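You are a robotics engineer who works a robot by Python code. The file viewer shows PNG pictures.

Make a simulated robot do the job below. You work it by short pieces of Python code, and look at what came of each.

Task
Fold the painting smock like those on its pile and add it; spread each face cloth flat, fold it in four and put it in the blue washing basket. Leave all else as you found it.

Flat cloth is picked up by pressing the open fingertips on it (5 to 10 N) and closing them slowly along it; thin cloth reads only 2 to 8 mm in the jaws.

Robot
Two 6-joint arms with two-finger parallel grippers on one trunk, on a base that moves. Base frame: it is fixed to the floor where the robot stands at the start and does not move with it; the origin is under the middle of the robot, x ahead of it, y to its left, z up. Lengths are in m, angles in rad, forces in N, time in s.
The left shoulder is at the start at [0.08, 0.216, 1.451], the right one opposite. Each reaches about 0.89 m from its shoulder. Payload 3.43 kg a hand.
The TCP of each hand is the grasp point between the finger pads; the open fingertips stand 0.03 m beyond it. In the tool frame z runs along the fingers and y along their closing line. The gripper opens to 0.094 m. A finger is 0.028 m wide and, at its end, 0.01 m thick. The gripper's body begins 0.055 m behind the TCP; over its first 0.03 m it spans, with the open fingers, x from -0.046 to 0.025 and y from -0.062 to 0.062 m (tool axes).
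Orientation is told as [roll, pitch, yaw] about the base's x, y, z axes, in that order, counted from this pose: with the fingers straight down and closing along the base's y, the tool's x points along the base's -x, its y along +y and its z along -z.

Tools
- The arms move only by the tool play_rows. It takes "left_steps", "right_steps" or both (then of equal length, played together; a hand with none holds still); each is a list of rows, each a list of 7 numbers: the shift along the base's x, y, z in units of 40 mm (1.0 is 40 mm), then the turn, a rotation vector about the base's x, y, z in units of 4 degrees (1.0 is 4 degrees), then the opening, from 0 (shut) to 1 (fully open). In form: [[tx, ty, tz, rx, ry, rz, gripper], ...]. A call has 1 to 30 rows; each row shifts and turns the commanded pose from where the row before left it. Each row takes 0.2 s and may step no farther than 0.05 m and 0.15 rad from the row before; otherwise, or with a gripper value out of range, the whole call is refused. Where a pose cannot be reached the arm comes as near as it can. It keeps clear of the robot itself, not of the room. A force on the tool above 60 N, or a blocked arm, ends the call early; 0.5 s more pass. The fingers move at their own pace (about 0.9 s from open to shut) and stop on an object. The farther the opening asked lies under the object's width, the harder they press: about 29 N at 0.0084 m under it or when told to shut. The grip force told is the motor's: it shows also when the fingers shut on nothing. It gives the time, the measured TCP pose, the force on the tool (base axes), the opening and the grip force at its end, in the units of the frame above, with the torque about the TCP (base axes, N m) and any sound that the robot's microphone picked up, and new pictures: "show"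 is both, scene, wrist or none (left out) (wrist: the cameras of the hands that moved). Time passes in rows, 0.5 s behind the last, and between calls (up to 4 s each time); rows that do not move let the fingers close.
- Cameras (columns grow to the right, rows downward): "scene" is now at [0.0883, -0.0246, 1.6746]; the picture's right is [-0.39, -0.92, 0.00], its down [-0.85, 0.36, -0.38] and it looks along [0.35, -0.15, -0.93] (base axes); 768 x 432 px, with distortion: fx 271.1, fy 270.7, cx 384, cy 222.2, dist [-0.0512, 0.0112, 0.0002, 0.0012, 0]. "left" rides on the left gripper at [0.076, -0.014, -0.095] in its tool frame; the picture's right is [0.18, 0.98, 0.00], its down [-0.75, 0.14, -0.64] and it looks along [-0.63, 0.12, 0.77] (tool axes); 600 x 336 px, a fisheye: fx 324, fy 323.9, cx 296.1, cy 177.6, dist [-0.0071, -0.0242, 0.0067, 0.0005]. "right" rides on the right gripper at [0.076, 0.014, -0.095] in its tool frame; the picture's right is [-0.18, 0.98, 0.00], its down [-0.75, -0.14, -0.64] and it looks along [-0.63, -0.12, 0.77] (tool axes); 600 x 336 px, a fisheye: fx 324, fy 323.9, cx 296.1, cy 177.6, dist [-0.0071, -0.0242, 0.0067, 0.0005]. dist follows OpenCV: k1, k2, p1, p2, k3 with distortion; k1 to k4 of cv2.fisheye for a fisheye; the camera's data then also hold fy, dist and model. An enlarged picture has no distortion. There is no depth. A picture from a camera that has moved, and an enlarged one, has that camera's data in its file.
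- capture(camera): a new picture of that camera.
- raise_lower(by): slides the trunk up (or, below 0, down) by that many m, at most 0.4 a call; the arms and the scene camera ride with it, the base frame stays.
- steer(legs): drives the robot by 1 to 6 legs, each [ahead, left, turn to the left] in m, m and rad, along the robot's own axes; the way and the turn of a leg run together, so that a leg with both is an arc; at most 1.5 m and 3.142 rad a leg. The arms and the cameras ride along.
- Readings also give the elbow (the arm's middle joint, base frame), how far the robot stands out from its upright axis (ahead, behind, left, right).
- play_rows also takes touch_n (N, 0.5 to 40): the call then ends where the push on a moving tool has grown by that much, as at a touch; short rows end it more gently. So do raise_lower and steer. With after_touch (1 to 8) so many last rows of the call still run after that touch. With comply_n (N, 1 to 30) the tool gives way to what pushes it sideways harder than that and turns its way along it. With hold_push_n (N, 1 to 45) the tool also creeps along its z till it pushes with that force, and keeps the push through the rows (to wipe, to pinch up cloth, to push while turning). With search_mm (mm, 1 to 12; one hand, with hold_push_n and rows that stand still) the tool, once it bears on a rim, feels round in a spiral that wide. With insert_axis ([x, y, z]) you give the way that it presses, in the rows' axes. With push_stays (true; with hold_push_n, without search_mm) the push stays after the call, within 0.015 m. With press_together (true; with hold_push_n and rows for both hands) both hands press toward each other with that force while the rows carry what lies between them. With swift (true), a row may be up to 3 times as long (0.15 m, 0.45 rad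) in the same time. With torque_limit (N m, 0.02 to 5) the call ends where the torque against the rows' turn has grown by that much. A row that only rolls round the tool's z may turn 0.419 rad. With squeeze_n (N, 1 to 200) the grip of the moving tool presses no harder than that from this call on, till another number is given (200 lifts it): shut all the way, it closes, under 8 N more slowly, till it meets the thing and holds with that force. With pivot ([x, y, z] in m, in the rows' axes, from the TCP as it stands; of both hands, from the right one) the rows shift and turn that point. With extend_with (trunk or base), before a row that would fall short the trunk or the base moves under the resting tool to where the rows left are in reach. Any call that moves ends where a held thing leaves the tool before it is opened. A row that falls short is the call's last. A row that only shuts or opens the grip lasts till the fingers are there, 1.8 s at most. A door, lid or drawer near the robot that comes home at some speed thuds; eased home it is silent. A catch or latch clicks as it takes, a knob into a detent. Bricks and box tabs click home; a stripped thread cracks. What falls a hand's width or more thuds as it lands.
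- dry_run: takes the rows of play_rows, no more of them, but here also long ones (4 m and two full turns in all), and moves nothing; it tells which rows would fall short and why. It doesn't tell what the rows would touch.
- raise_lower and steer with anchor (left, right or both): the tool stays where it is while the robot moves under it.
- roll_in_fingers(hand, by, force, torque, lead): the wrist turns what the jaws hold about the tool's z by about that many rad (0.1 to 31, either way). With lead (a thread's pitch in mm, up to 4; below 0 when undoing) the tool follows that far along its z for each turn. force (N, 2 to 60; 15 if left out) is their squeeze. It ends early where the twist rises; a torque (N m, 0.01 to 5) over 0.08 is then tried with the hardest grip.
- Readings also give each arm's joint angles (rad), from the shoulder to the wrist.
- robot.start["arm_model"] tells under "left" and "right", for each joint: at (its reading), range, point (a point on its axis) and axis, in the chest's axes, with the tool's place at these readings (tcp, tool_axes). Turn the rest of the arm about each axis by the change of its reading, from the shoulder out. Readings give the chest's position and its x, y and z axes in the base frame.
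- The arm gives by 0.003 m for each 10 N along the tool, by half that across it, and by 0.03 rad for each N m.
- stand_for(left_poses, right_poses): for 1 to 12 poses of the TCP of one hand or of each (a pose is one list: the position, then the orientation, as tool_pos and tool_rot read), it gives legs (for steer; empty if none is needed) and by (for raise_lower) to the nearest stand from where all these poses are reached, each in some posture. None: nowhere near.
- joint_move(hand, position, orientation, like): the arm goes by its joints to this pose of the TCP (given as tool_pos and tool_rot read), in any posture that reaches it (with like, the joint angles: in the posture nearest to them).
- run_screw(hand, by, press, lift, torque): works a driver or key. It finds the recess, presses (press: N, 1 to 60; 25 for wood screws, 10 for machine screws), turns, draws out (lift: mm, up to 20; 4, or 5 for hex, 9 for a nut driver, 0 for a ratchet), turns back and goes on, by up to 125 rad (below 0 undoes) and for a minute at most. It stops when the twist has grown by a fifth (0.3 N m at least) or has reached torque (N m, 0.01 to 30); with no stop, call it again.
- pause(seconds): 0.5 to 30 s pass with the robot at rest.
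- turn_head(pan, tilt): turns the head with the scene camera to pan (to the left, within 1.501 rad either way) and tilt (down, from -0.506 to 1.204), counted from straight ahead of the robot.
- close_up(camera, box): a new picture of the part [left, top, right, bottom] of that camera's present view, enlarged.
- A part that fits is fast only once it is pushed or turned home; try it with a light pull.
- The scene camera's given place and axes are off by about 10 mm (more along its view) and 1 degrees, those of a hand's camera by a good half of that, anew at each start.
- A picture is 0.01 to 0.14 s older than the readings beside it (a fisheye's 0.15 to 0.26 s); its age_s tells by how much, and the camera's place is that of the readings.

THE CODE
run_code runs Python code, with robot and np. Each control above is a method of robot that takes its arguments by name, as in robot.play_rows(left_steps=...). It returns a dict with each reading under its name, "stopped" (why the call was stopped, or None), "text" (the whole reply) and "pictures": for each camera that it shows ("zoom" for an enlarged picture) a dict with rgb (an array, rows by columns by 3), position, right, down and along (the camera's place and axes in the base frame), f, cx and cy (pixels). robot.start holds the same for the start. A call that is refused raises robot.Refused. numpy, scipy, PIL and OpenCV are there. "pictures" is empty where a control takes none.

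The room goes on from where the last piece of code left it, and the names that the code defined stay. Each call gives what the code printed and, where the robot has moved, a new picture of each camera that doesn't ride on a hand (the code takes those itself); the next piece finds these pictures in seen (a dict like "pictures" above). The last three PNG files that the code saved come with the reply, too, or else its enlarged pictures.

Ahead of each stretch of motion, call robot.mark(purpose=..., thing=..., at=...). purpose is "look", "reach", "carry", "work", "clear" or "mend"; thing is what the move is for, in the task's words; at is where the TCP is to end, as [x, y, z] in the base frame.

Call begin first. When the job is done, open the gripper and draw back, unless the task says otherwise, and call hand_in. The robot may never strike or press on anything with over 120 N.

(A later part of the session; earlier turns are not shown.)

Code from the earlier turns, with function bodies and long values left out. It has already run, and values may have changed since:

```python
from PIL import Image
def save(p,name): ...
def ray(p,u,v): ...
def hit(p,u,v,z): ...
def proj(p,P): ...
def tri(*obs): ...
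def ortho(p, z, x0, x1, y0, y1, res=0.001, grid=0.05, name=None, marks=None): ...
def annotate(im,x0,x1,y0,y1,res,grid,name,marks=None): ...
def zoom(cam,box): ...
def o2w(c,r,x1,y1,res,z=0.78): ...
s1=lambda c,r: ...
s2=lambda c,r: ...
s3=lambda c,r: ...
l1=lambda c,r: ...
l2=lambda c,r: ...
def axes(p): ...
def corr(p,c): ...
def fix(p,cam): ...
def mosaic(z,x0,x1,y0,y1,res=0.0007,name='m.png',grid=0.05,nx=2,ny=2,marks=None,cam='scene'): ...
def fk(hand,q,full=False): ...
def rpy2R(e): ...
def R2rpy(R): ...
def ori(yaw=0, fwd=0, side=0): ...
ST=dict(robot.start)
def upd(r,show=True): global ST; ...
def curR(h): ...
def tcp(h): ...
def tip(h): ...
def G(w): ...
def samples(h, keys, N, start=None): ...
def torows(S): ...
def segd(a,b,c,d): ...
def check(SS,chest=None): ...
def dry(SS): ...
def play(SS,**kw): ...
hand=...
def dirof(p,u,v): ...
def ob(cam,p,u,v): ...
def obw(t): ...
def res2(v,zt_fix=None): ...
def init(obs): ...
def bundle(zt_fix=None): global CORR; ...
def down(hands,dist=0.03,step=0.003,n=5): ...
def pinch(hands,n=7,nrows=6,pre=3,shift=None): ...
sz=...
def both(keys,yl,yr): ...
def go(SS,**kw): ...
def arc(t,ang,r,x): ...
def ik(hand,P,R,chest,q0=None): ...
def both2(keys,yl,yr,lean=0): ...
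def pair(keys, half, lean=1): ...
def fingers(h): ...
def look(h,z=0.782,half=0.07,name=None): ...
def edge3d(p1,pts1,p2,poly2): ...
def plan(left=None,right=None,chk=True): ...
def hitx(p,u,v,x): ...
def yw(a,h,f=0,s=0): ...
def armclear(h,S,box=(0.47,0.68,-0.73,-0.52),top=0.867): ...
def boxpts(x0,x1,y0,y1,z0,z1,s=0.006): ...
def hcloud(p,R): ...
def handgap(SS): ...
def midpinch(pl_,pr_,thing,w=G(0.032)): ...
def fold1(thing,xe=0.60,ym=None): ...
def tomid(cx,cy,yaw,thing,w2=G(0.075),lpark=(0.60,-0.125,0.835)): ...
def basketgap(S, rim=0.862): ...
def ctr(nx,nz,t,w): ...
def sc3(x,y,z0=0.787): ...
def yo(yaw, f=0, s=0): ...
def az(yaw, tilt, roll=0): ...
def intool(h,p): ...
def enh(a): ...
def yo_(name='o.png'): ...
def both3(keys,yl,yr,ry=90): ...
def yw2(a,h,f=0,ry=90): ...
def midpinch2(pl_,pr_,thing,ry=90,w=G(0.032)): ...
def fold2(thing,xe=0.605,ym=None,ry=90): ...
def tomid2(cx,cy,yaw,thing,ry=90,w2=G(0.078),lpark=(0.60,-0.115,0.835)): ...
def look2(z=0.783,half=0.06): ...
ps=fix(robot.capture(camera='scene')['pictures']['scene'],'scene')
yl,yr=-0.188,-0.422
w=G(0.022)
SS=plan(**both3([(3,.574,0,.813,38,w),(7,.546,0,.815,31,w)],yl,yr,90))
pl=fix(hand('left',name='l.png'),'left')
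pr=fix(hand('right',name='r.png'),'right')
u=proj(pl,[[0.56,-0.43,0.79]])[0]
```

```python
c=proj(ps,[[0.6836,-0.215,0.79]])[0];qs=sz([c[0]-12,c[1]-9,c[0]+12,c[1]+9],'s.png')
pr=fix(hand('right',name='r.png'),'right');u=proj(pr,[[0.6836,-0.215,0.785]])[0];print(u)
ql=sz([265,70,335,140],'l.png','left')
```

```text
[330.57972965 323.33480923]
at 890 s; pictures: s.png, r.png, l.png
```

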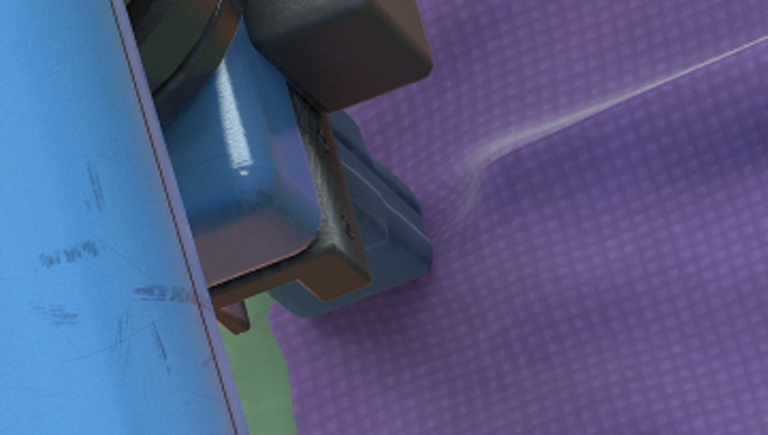

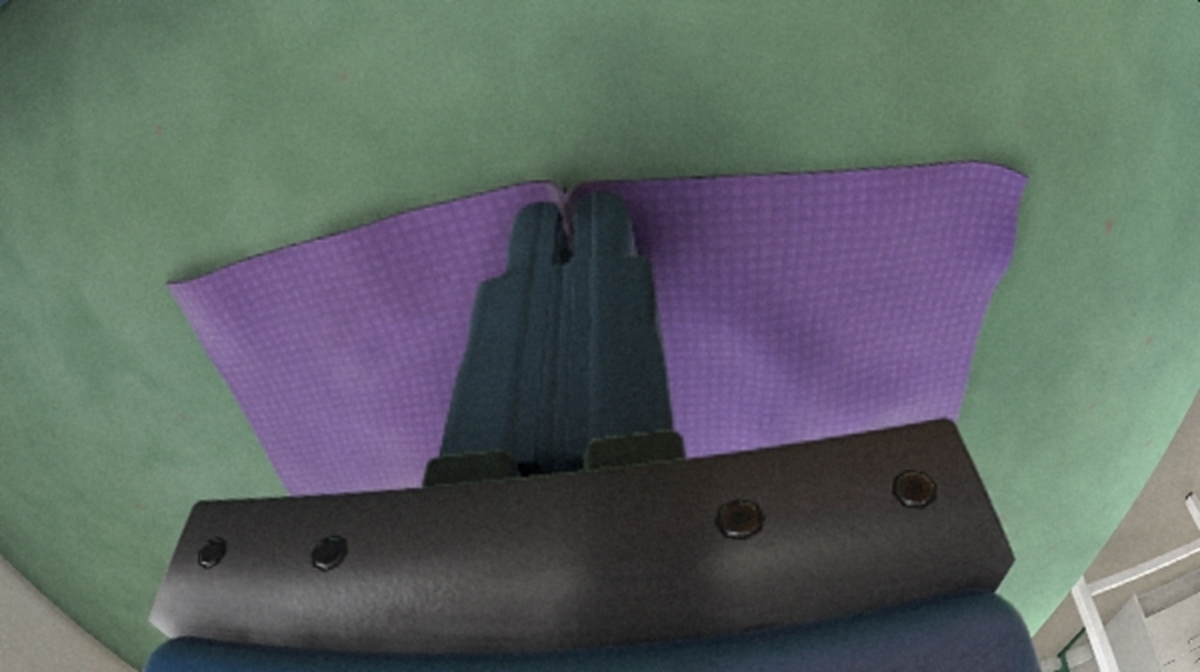

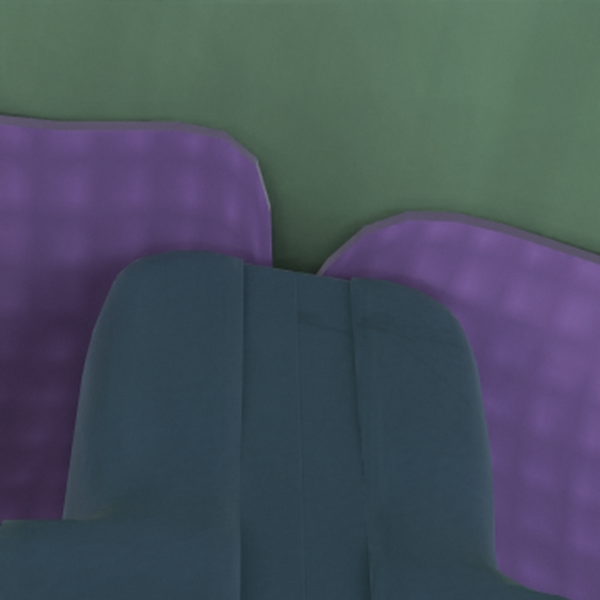

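```python
l=tip('left');w=G(0.028)
SS=plan(left=[(2,l+[0,0,0.008],ori(-90,0),0),(5,l+[0,0,0.018],ori(-90,0),w)])
robot.mark(purpose='mend',thing='purple face cloth',at=[0.6836,-0.2015,0.811])
go(SS)
im,zz=mosaic(0.782,0.50,0.86,-0.48,-0.14,0.0005,'m.png',0.02)
ql=sz([200,40,400,170],'l.png','left')
p=look('left',z=0.782,half=0.05)
```

```text
left max step 0.005 m 0.002 rad unreached [] camlow 0.882 q [-0.08  0.09  0.    1.88  0.   -1.97 -1.49]
right max step 0.000 m 0.000 rad unreached [] camlow 0.882 q [-0.45  0.18  0.    1.71 -0.   -1.89 -1.13]
arm axes gap min 0.220 at 0
every row is in reach
t 891.3 stopped: None
  left tip [ 0.683  -0.2017  0.7965] rpy [  0.1  -0.3 -90.1] F [-0.3, -0.1, -0.3] w 0.0276 gf 0.1
  right tip [ 0.6831 -0.4227  0.7819] rpy [ 0.1  0.1 90.1] F [1.1, -0.8, 7.1] w 0.0023 gf 29.7
at 891 s; pictures: scene, m.png, l.png, ol.png
```

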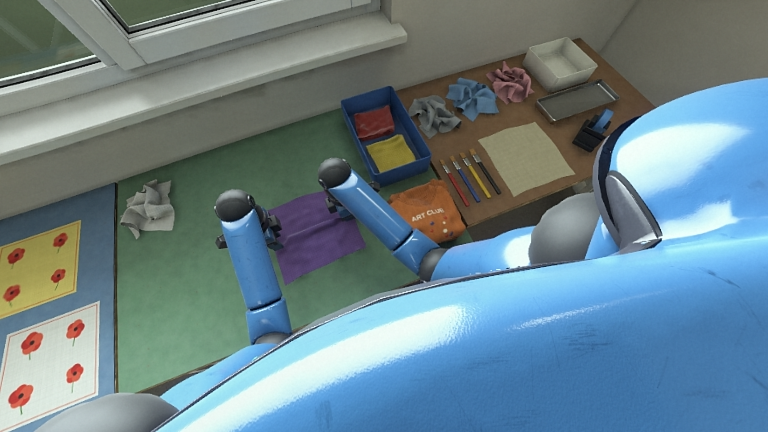

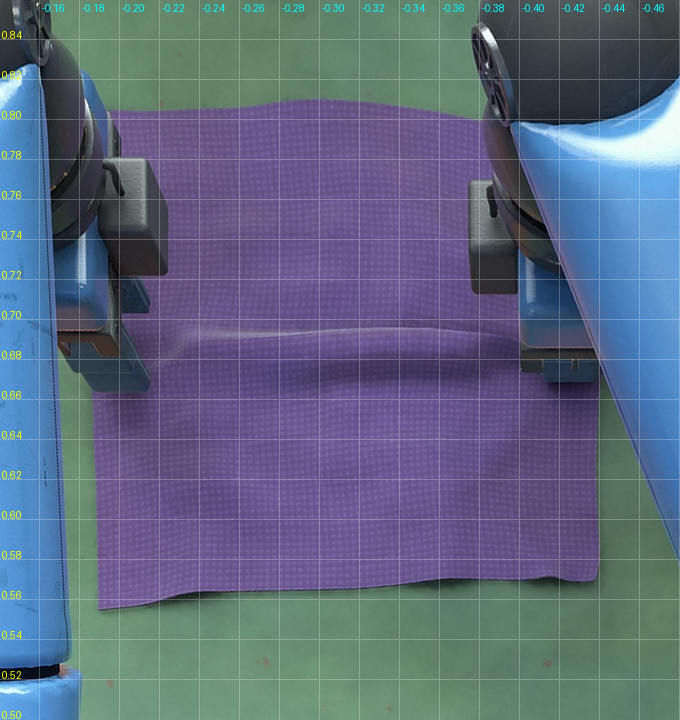

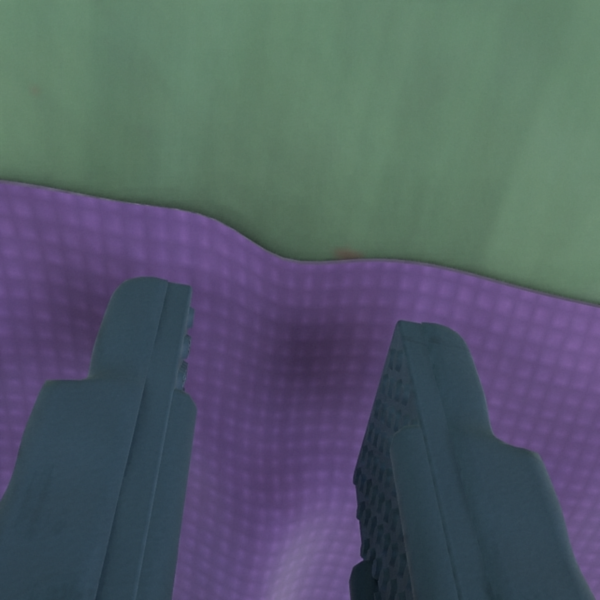

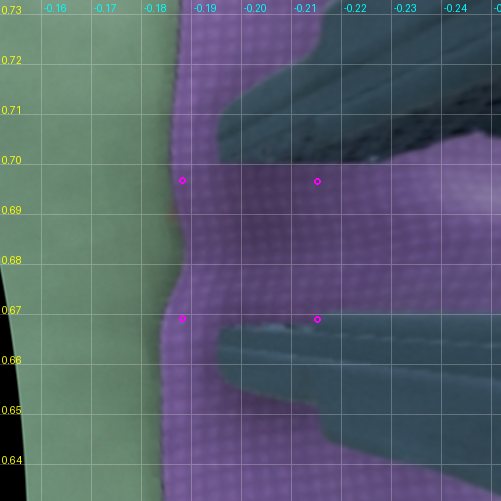

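```python
SS=plan(left=[(3,[0.681,-0.2005,0.7845],ori(-90,0),G(0.033))])
go(SS)
pinch(['left'],n=7,nrows=7,pre=2)
im,zz=mosaic(0.782,0.50,0.86,-0.48,-0.14,0.0005,'m.png',0.02)
ql=sz([200,40,400,170],'l.png','left')
```

```text
left max step 0.006 m 0.003 rad unreached [] camlow 0.884 q [-0.08  0.07  0.    1.86  0.   -1.93 -1.49]
right max step 0.000 m 0.000 rad unreached [] camlow 0.882 q [-0.45  0.18  0.    1.71 -0.   -1.89 -1.13]
arm axes gap min 0.221 at 0
every row is in reach
t 892.3 stopped: None
  left tip [ 0.6816 -0.2003  0.7841] rpy [ -0.4  -0.1 -90.1] F [2.8, -1.1, 2.0] w 0.0325 gf 0.1
  right tip [ 0.6831 -0.4227  0.7819] rpy [ 0.1  0.1 90.1] F [1.3, -0.8, 7.1] w 0.0023 gf 28.6
t 899.4 stopped: None
  left tip [ 0.6817 -0.2003  0.7815] rpy [  0.1   0.1 -90.1] F [2.8, -2.3, 6.4] w 0.0029 gf 5.1
  right tip [ 0.6831 -0.4227  0.7819] rpy [ 0.   0.1 90.1] F [1.6, -0.6, 6.7] w 0.0023 gf 28.7
at 899 s; pictures: scene, m.png, l.png
```

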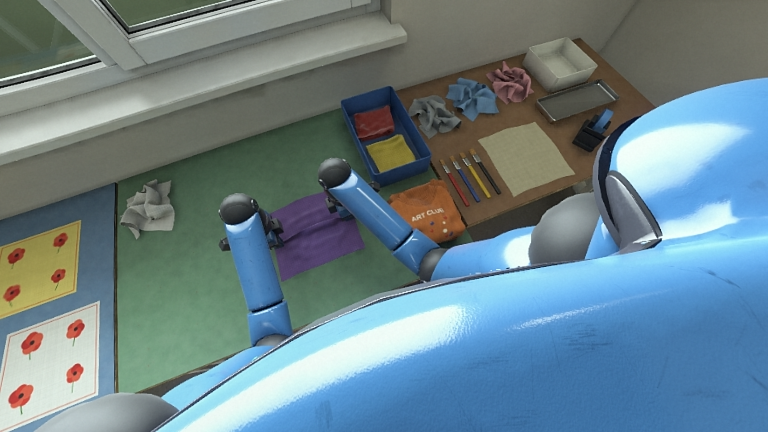

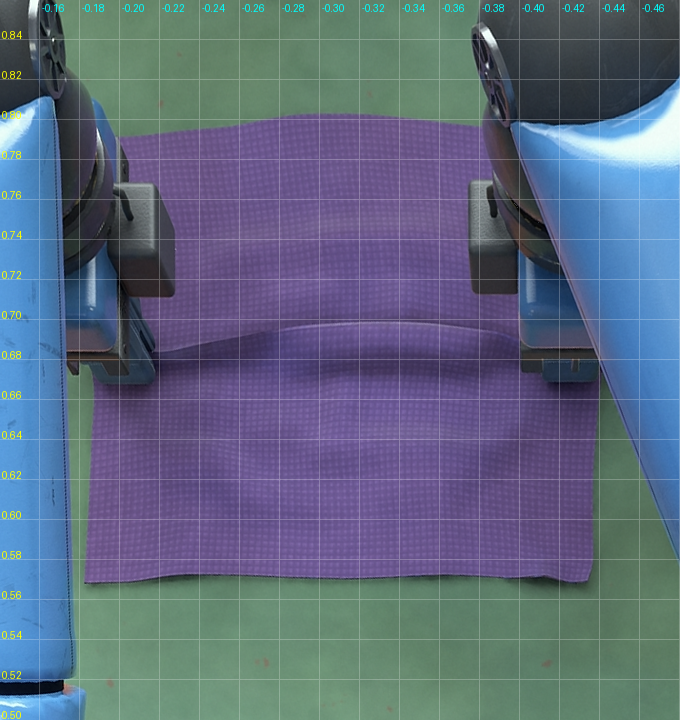

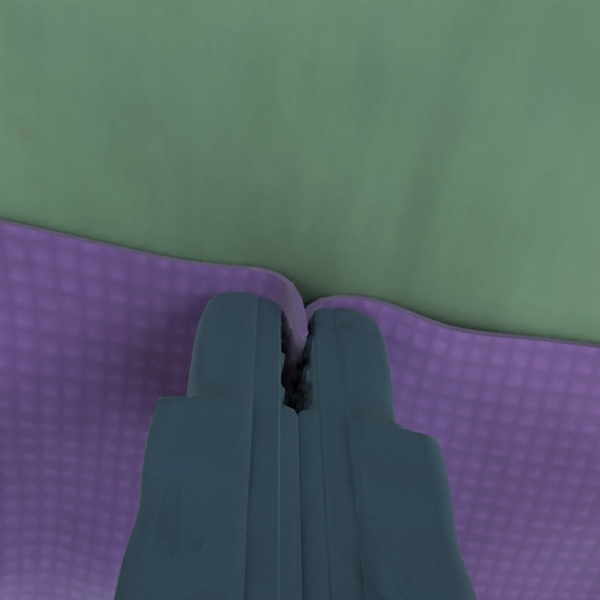

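```python
fold2('purple face cloth',xe=0.605,ym=-0.30,ry=90)
im,zz=mosaic(0.784,0.52,0.84,-0.48,-0.12,0.0005,'m.png',0.02)
pl=fix(hand('left',name='l.png'),'left');pr=fix(hand('right',name='r.png'),'right')
```

```text
left max step 0.025 m 0.060 rad unreached [] camlow 0.863 q [-0.12 -0.6   0.    2.26 -0.09 -0.97 -1.42]
right max step 0.025 m 0.060 rad unreached [] camlow 0.863 q [-0.92 -0.33  0.    2.09 -0.55 -1.33 -0.64]
arm axes gap min 0.221 at 0
hand gap min 0.102 at 0
every row is in reach
t 905.1 stopped: None
  left tip [ 0.6049 -0.1873  0.7895] rpy [ 39.6   0.1 -90.2] F [1.6, -1.5, 2.3] w 0.0029 gf 4.9
  right tip [ 0.6048 -0.4127  0.7894] rpy [-40.3   0.   89.8] F [2.6, -1.4, 3.7] w 0.0023 gf 29.2
at 905 s; pictures: scene, m.png, l.png, r.png
```

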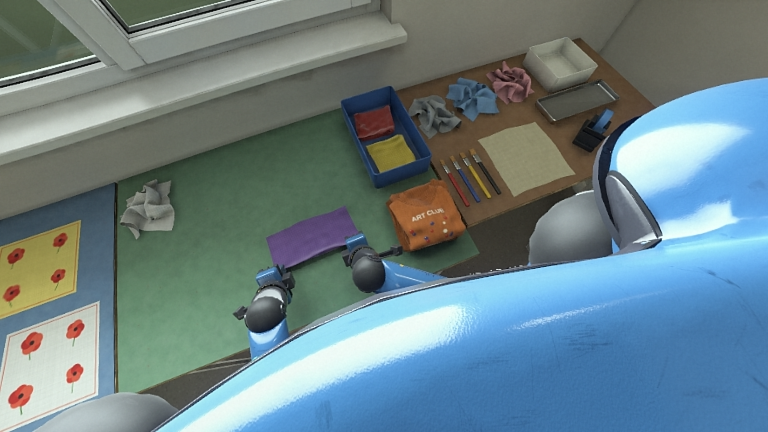

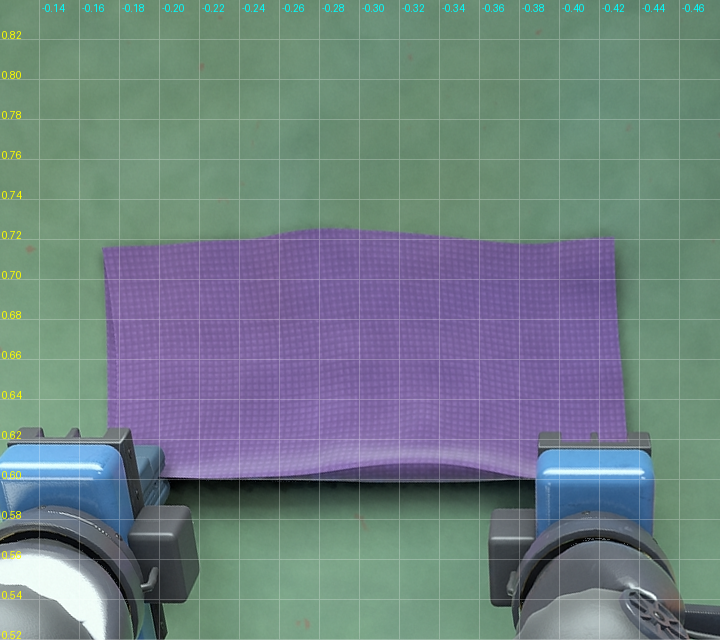

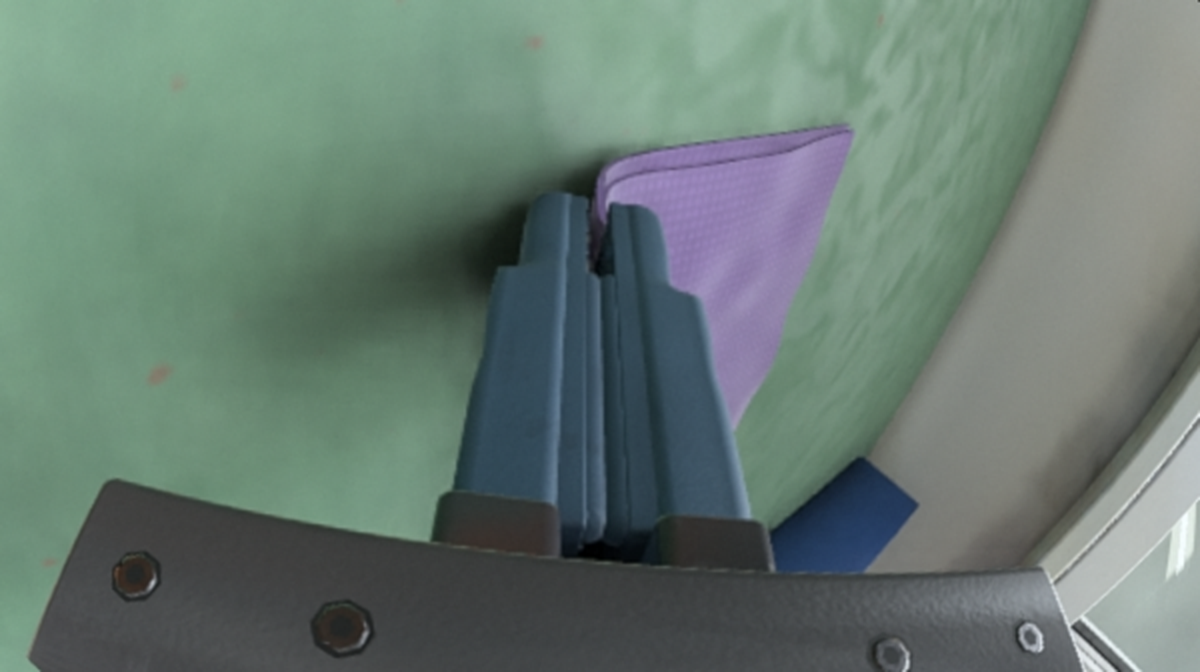

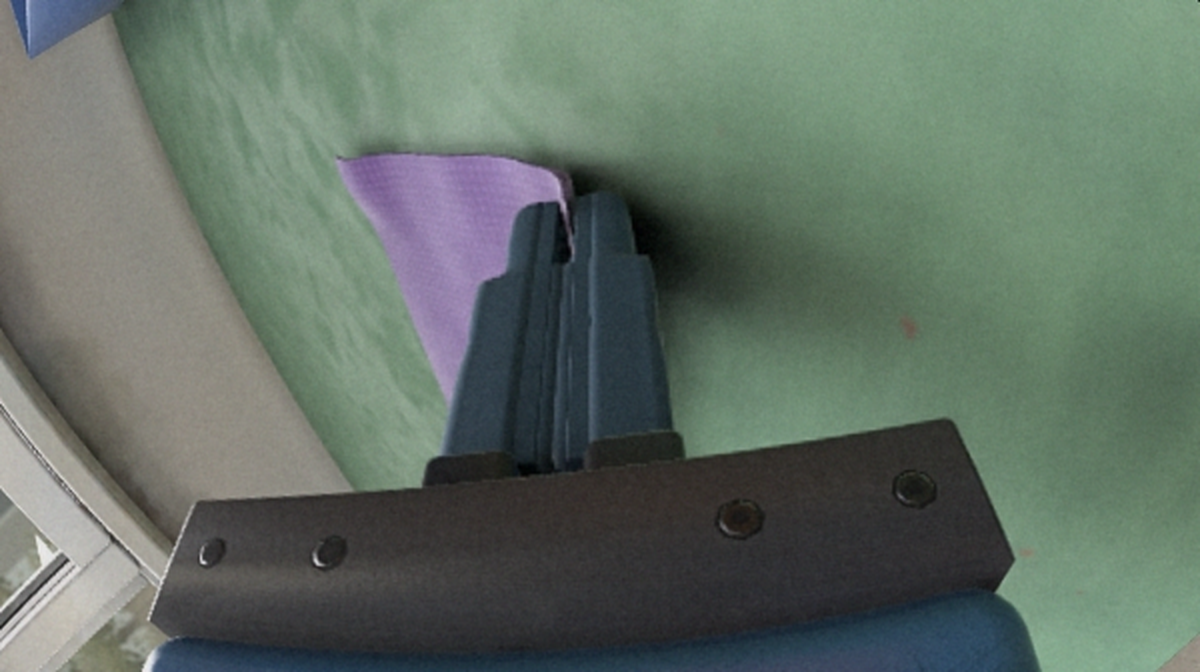

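```python
qr=sz([155,50,305,150],'r.png','right');ql=sz([290,40,440,140],'l.png','left')
```

```text
at 905 s; pictures: r.png, l.png
```

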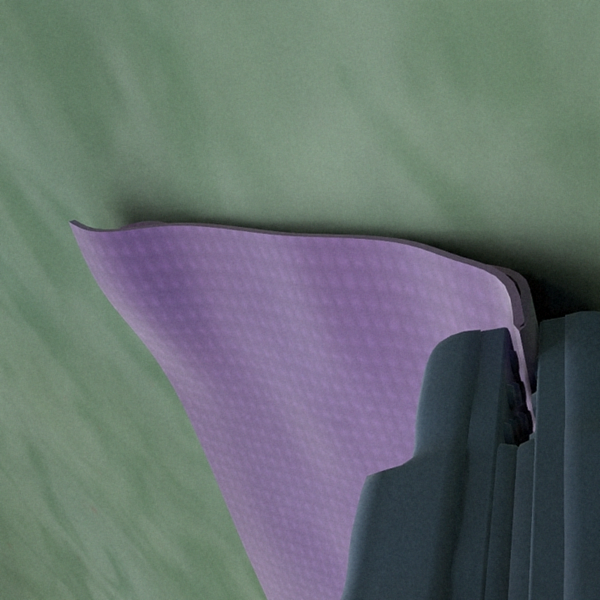

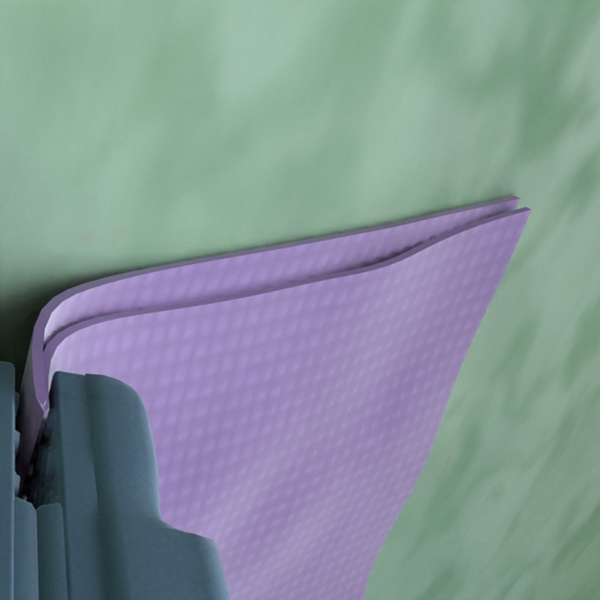

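```python
tomid2(0.662,-0.2995,1.5,'purple face cloth',ry=90,w2=G(0.071))
im,zz=mosaic(0.784,0.52,0.84,-0.48,-0.12,0.0005,'m.png',0.02)
p=look('right',z=0.785,half=0.14);Image.open('or.png').resize((900,900)).save('or.png')
pl=fix(hand('left',name='l.png'),'left')
```

```text
left max step 0.013 m 0.057 rad unreached [] camlow 0.861 q [ 0.26 -0.33  0.    2.37  0.09 -1.69 -1.8 ]
right max step 0.020 m 0.145 rad unreached [] camlow 0.860 q [-0.71  0.32  0.    1.54  0.   -1.85  0.68]
arm axes gap min 0.205 at 18
hand gap min 0.078 at 20
every row is in reach
t 909.7 stopped: None
  left tip [ 0.6    -0.1146  0.8349] rpy [ 20.   -0.1 -89.9] F [1.8, -1.1, 1.0] w 0.0299 gf 0.0
  right tip [ 0.6619 -0.2997  0.788 ] rpy [ 0.4 -0.3  1.5] F [1.7, -0.2, 1.2] w 0.0715 gf 0.0
at 910 s; pictures: scene, m.png, or.png, l.png
```

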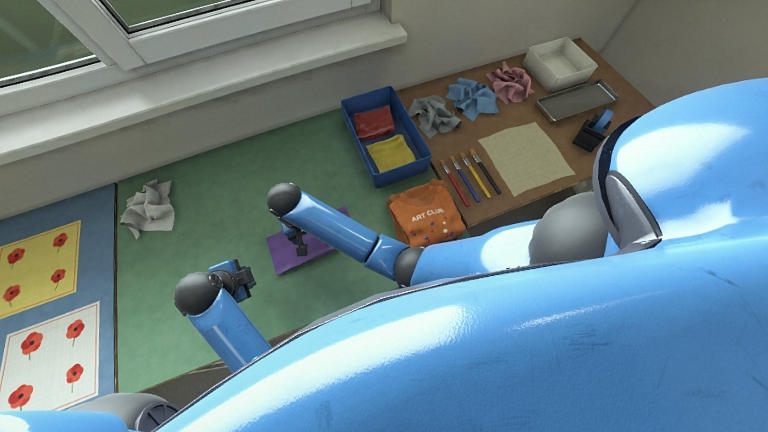

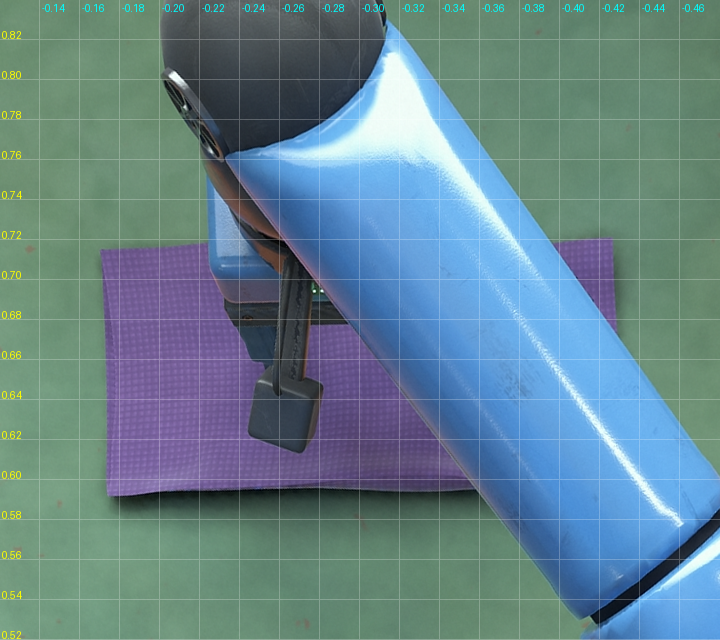

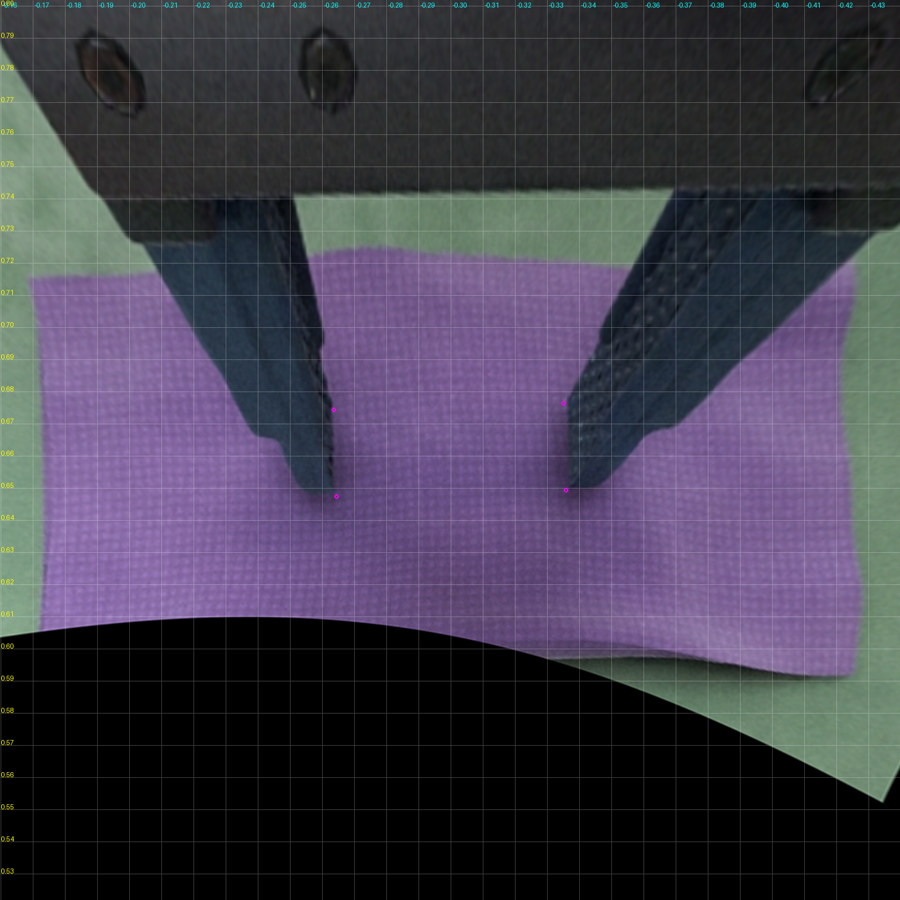

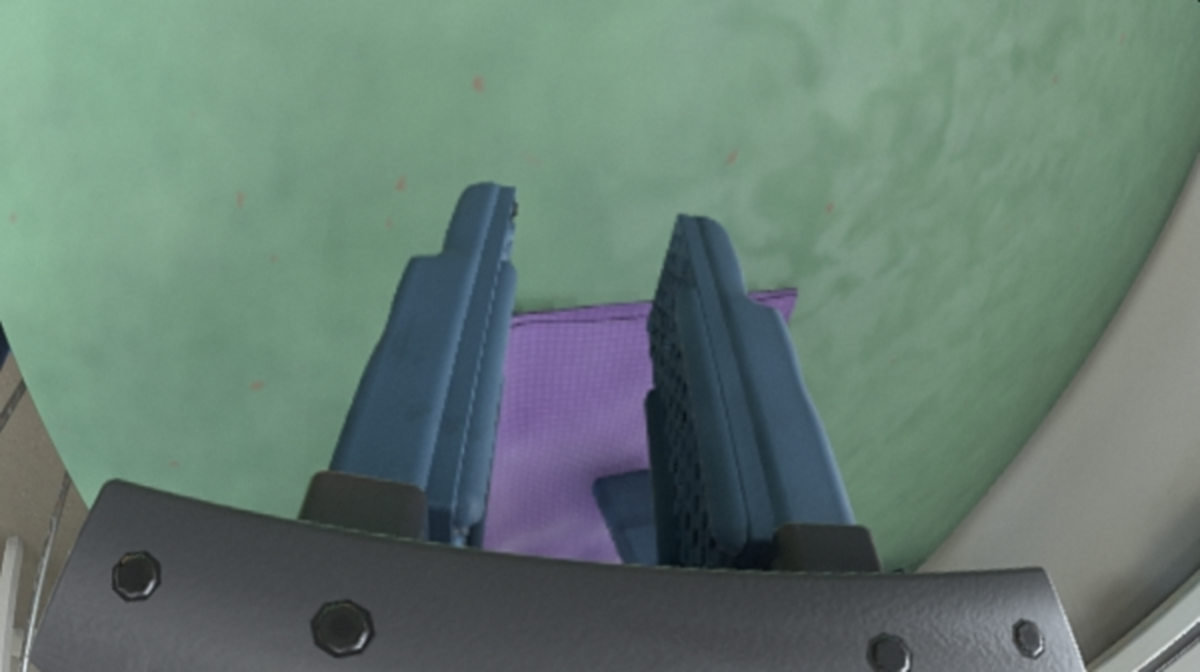

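```python
robot.mark(purpose='work',thing='purple face cloth',at=[0.662,-0.2997,0.812])
pinch(['right'],n=9,nrows=9,pre=2)
im,zz=mosaic(0.784,0.52,0.84,-0.48,-0.12,0.0005,'m.png',0.02)
pr=fix(hand('right',name='r.png'),'right')
```

```text
t 918.9 stopped: None
  left tip [ 0.5995 -0.1146  0.8351] rpy [ 20.   -0.1 -89.9] F [2.2, -1.9, 0.9] w 0.0299 gf 0.2
  right tip [ 0.6626 -0.2982  0.7829] rpy [ 0.3 -0.2  1.5] F [3.3, -0.9, 9.3] w 0.0075 gf 5.6
at 919 s; pictures: scene, m.png, r.png
```

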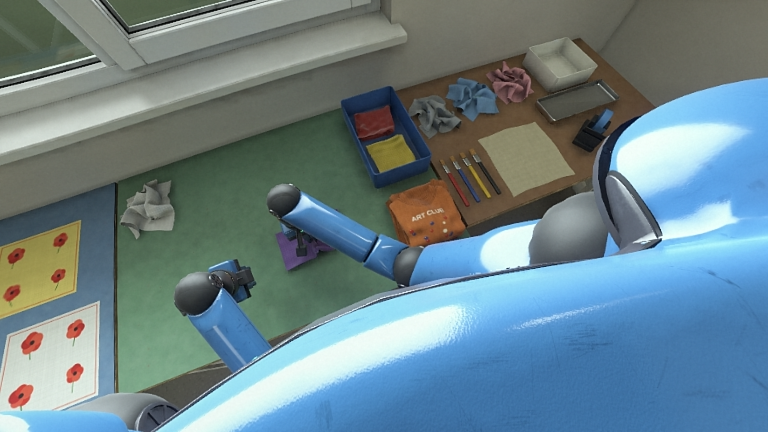

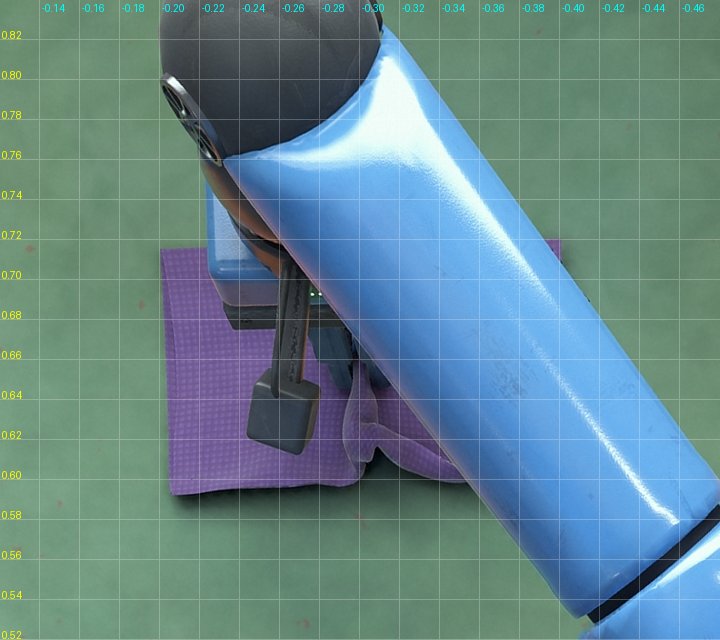

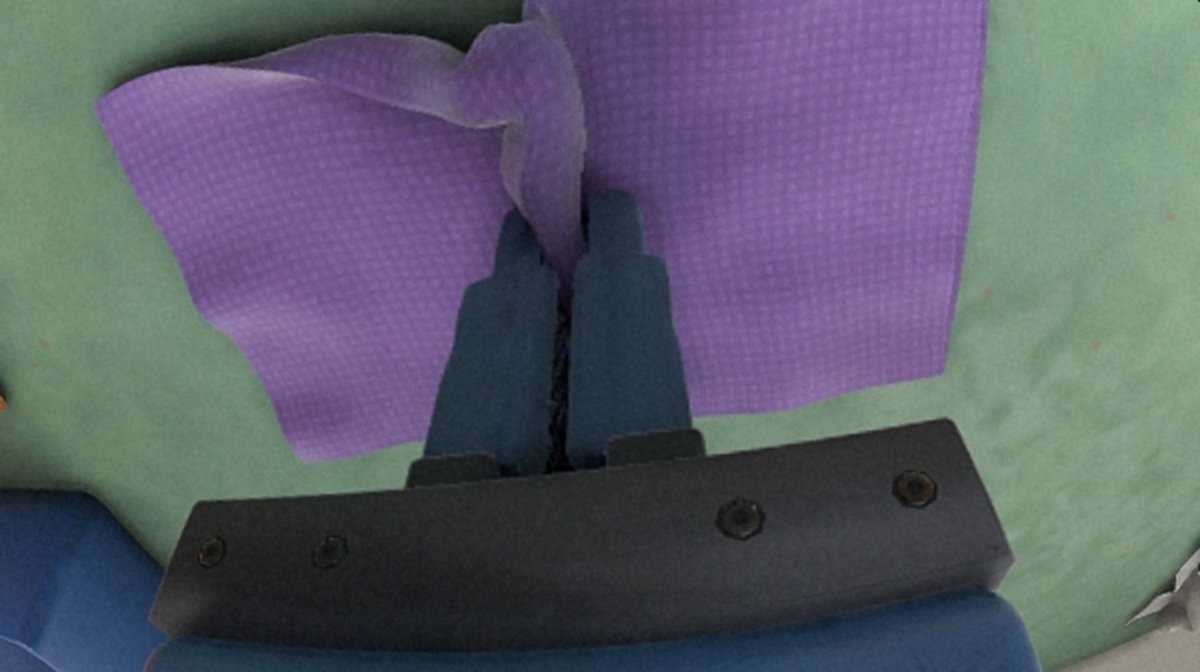

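```python
ch=np.array(ST['chest position']);print(ch)
for dz in(0,-0.08,-0.12,-0.16):
    for p,Rm in(([0.98,-0.452,0.905],ori(0,8,3)),([0.98,-0.58,0.881],ori(0,6,12)),([0.98,-0.671,0.813],ori(0,2,7)),([0.98,-0.671,0.813],ori(0,6,7))):
        q,e=ik('right',np.array(p)-0.03*Rm[:,2],Rm,ch+[0,0,dz],np.array(ST['right_joint angles']));print(dz,p,np.round(q,2),np.round(e,4))
uv=proj(ps,[[0.9,-0.63,0.80]])[0]
qs=sz([uv[0]-54,uv[1]-42,uv[0]+54,uv[1]+42],'s.png')
im,zz=mosaic(0.792,0.72,1.09,-0.75,-0.51,0.0004,'m.png',0.02,nx=2,ny=1)
```

```text
[ 0.2293 -0.3853  1.3018]
0 [0.98, -0.452, 0.905] [-0.21  1.06  0.    0.57  0.02 -1.48  0.21] 0.0
0 [0.98, -0.58, 0.881] [ 0.04  1.03  0.    0.54  0.21 -1.47 -0.05] 0.0
0 [0.98, -0.671, 0.813] [ 0.15  1.09  0.    0.22  0.13 -1.22 -0.18] 0.0243
0 [0.98, -0.671, 0.813] [ 0.15  1.09  0.    0.22  0.14 -1.18 -0.19] 0.0138
-0.08 [0.98, -0.452, 0.905] [-0.21  1.08  0.    0.77  0.02 -1.7   0.22] 0.0
-0.08 [0.98, -0.58, 0.881] [ 0.04  1.03  0.    0.78  0.22 -1.72 -0.  ] 0.0
-0.08 [0.98, -0.671, 0.813] [ 0.15  1.21  0.    0.22  0.13 -1.39 -0.17] 0.0063
-0.08 [0.98, -0.671, 0.813] [ 0.15  1.08  0.    0.49  0.14 -1.48 -0.16] 0.0
-0.12 [0.98, -0.452, 0.905] [-0.21  1.12  0.    0.81  0.02 -1.79  0.22] 0.0
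-0.12 [0.98, -0.58, 0.881] [ 0.04  1.07  0.    0.84  0.22 -1.81  0.02] 0.0
-0.12 [0.98, -0.671, 0.813] [ 0.15  1.24  0.    0.27  0.13 -1.5  -0.16] 0.0
-0.12 [0.98, -0.671, 0.813] [ 0.15  1.06  0.    0.65  0.14 -1.62 -0.14] 0.0
-0.16 [0.98, -0.452, 0.905] [-0.21  1.18  0.    0.83  0.02 -1.86  0.22] 0.0
-0.16 [0.98, -0.58, 0.881] [ 0.04  1.11  0.    0.87  0.22 -1.88  0.04] 0.0
-0.16 [0.98, -0.671, 0.813] [ 0.15  1.19  0.    0.51  0.13 -1.68 -0.13] 0.0
-0.16 [0.98, -0.671, 0.813] [ 0.15  1.08  0.    0.74  0.14 -1.73 -0.12] 0.0
at 919 s; pictures: s.png, m.png
```

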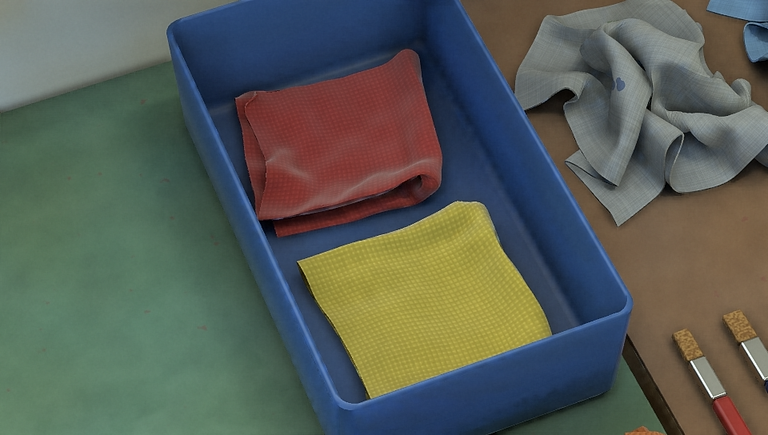

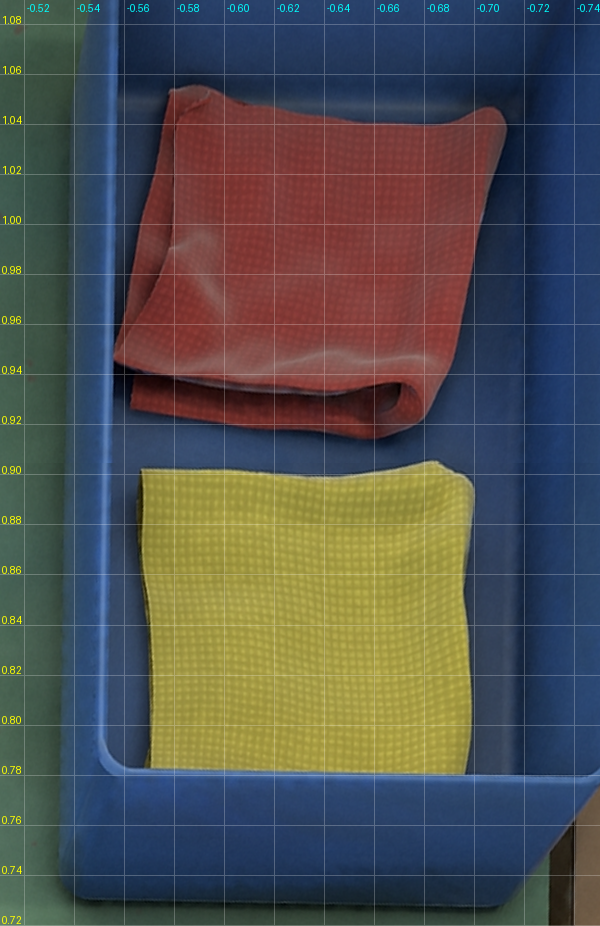

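```python
xc=0.838
K=[(3,[0.665,-0.299,0.812],ori(1,5),0),(6,[0.674,-0.301,0.855],ori(0,13),0),(10,[0.71,-0.315,0.905],ori(0,20),0),(15,[0.795,-0.39,0.91],ori(0,14,1),0),(18,[xc,-0.452,0.90],ori(0,11,3),0)]
SS=plan(right=K);basketgap(SS['right']);handgap(SS)
robot.mark(purpose='carry',thing='purple face cloth',at=[xc,-0.674,0.842])
go(SS)
pr=fix(hand('right',name='r.png'),'right')
c=proj(ps,[[xc,-0.452,0.85]])[0];qs2=sz([c[0]-36,c[1]-24,c[0]+36,c[1]+24],'s.png')
```

```text
left max step 0.000 m 0.000 rad unreached [] camlow 0.927 q [ 0.26 -0.33  0.    2.37  0.09 -1.7  -1.8 ]
right max step 0.032 m 0.052 rad unreached [] camlow 0.883 q [-0.28  0.51  0.    1.58 -0.   -1.89  0.27]
arm axes gap min 0.203 at 4
hand to basket/sill min 0.067 at 18
hand gap min 0.075 at 5
every row is in reach
t 923.0 stopped: None
  left tip [ 0.6001 -0.1145  0.8348] rpy [ 20.   -0.1 -89.9] F [1.2, -2.2, 0.1] w 0.0299 gf 0.0
  right tip [ 0.838  -0.4536  0.8965] rpy [  2.6 -11.3  -0.2] F [2.1, 1.4, 0.4] w 0.0034 gf 28.8
at 924 s; pictures: scene, r.png, s.png
```

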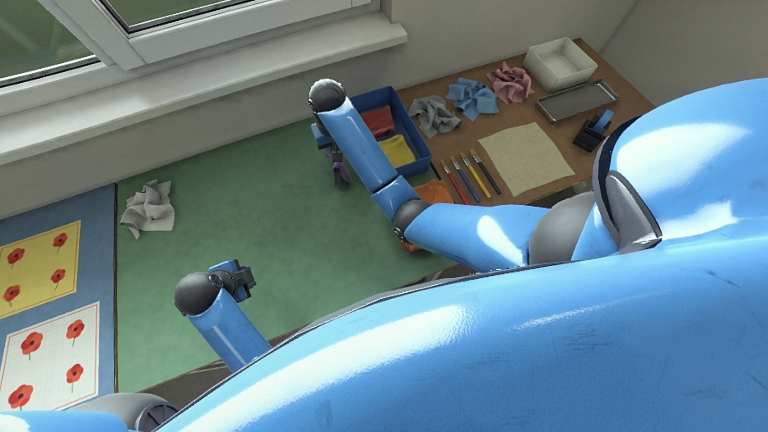

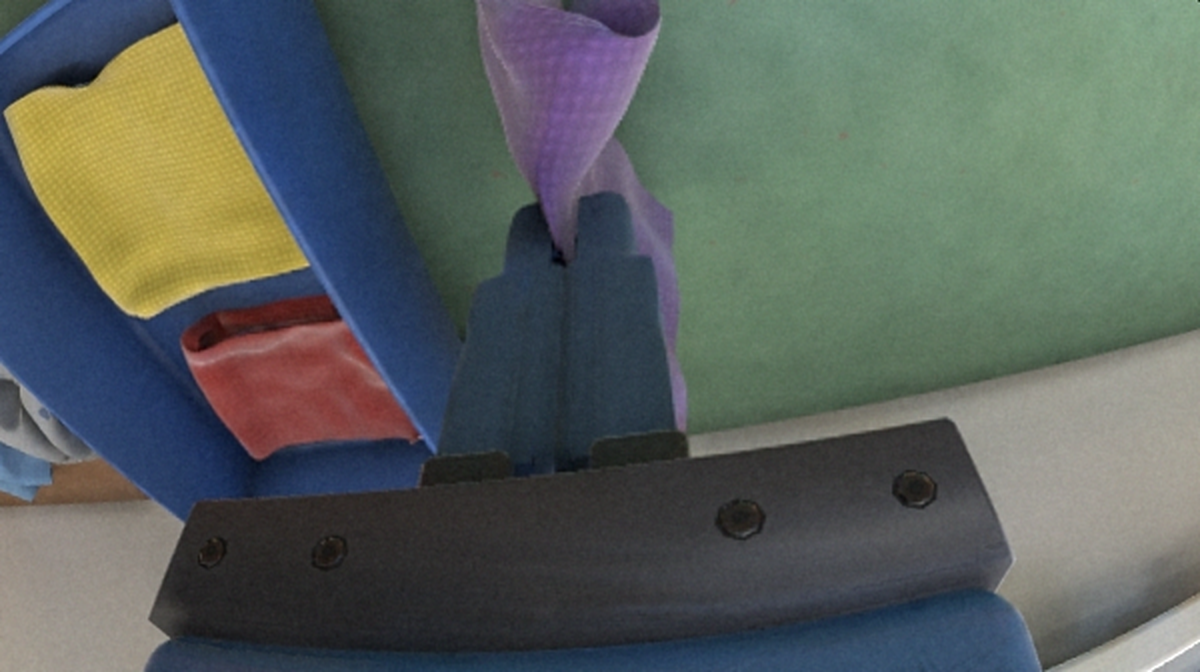

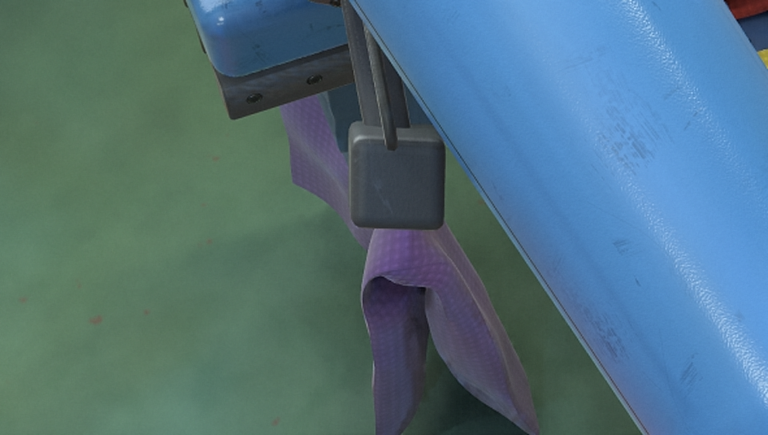

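```python
qs3=sz([c[0]-30,c[1]-15,c[0]+42,c[1]+39],'s0.png')
K=[(3,[xc,-0.492,0.889],ori(0,10,7),0),(6,[xc,-0.536,0.885],ori(0,10,10),0),(9,[xc,-0.58,0.881],ori(0,9,12),0),(11,[xc,-0.606,0.868],ori(0,7,12),0)]
SS=plan(right=K);basketgap(SS['right'])
go(SS)
pr=fix(hand('right',name='r.png'),'right')
uv=proj(ps,[[xc,-0.575,0.84]])[0]
qs=sz([uv[0]-42,uv[1]-28,uv[0]+42,uv[1]+28],'s.png')
```

```text
left max step 0.000 m 0.000 rad unreached [] camlow 0.927 q [ 0.26 -0.33  0.    2.37  0.09 -1.69 -1.8 ]
right max step 0.018 m 0.034 rad unreached [] camlow 0.955 q [ 0.11  0.47  0.    1.53  0.23 -1.89 -0.02]
arm axes gap min 0.409 at 0
hand to basket/sill min 0.017 at 5
every row is in reach
t 926.5 stopped: None
  left tip [ 0.6001 -0.1146  0.8348] rpy [ 20.   -0.1 -89.9] F [1.1, -2.2, 0.1] w 0.0299 gf 0.0
  right tip [ 0.8379 -0.6056  0.8683] rpy [12.3 -6.6 -0.9] F [2.6, 1.2, 2.8] w 0.0034 gf 29.1
at 927 s; pictures: scene, s0.png, r.png, s.png
```

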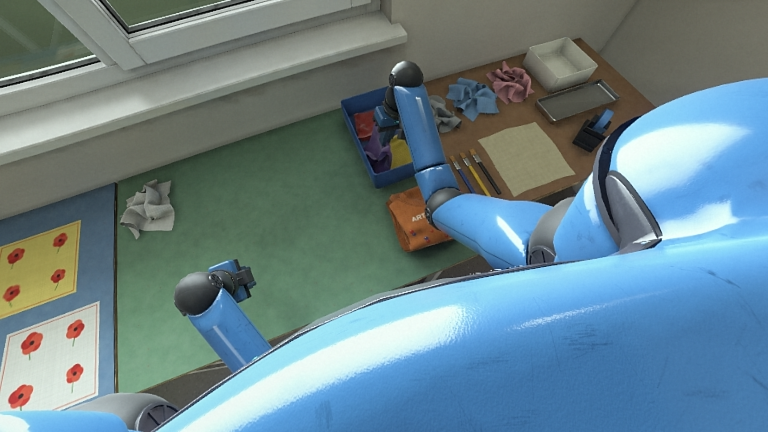

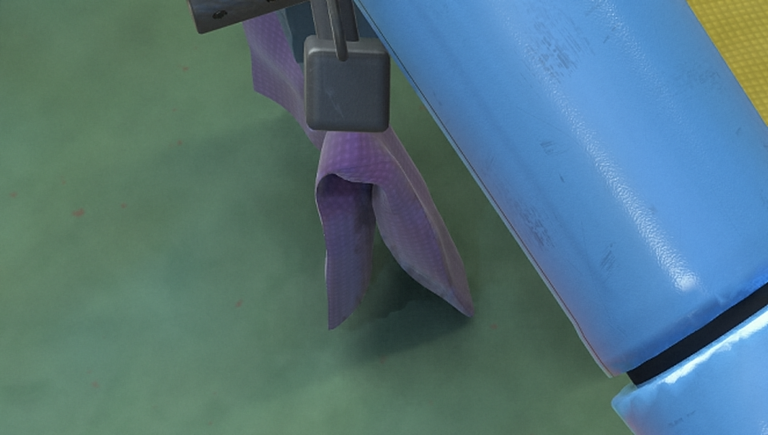

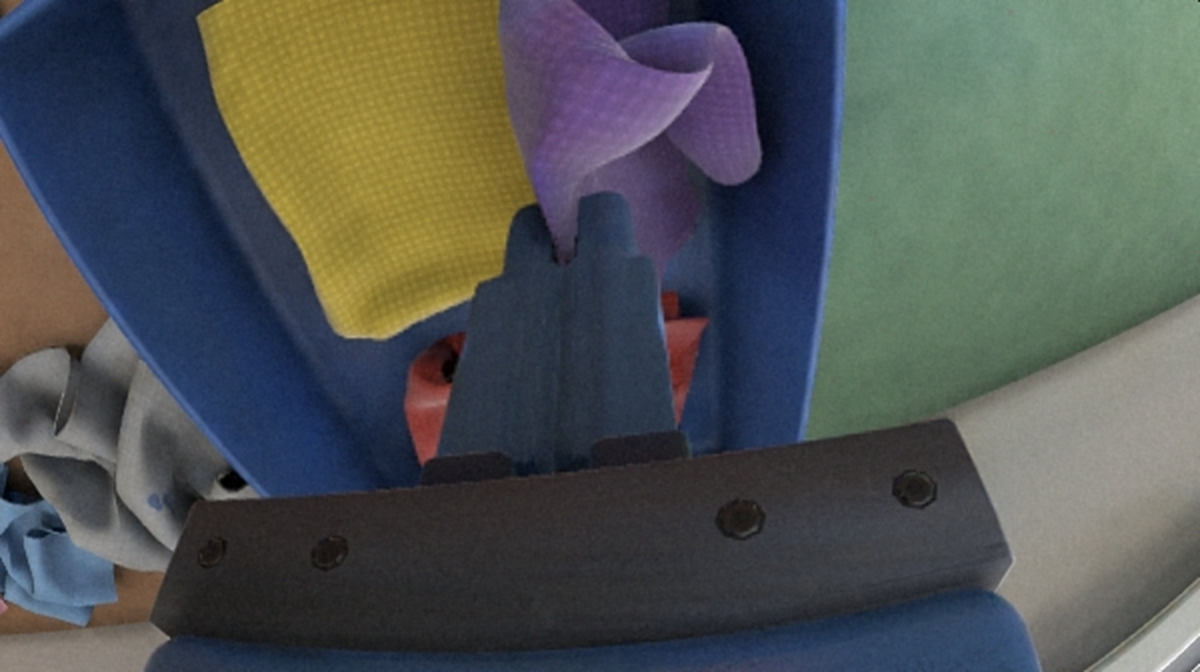

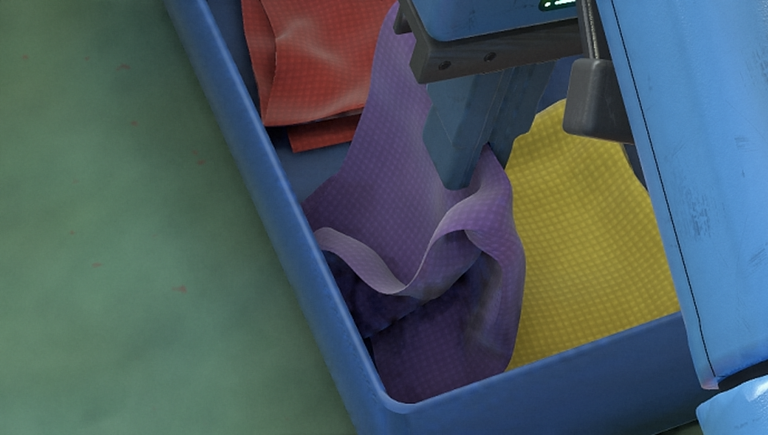

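```python
K=[(4,[xc,-0.638,0.86],ori(0,5,12),0)]
SS=plan(right=K);basketgap(SS['right'])
go(SS)
pr=fix(hand('right',name='r.png'),'right')
uv=proj(ps,[[xc,-0.59,0.83]])[0]
qs=sz([uv[0]-36,uv[1]-24,uv[0]+36,uv[1]+24],'s.png')
```

```text
left max step 0.000 m 0.000 rad unreached [] camlow 0.927 q [ 0.26 -0.33  0.    2.37  0.09 -1.69 -1.8 ]
right max step 0.011 m 0.010 rad unreached [] camlow 0.950 q [ 0.17  0.5   0.    1.46  0.23 -1.9  -0.08]
arm axes gap min 0.489 at 0
hand to basket/sill min 0.030 at 0
every row is in reach
t 927.9 stopped: None
  left tip [ 0.6001 -0.1147  0.8349] rpy [ 20.   -0.1 -89.9] F [1.1, -2.2, 0.0] w 0.0299 gf 0.1
  right tip [ 0.8376 -0.6381  0.8598] rpy [12.3 -5.  -0.3] F [2.1, 1.6, 1.2] w 0.0034 gf 29.3
at 928 s; pictures: scene, r.png, s.png
```

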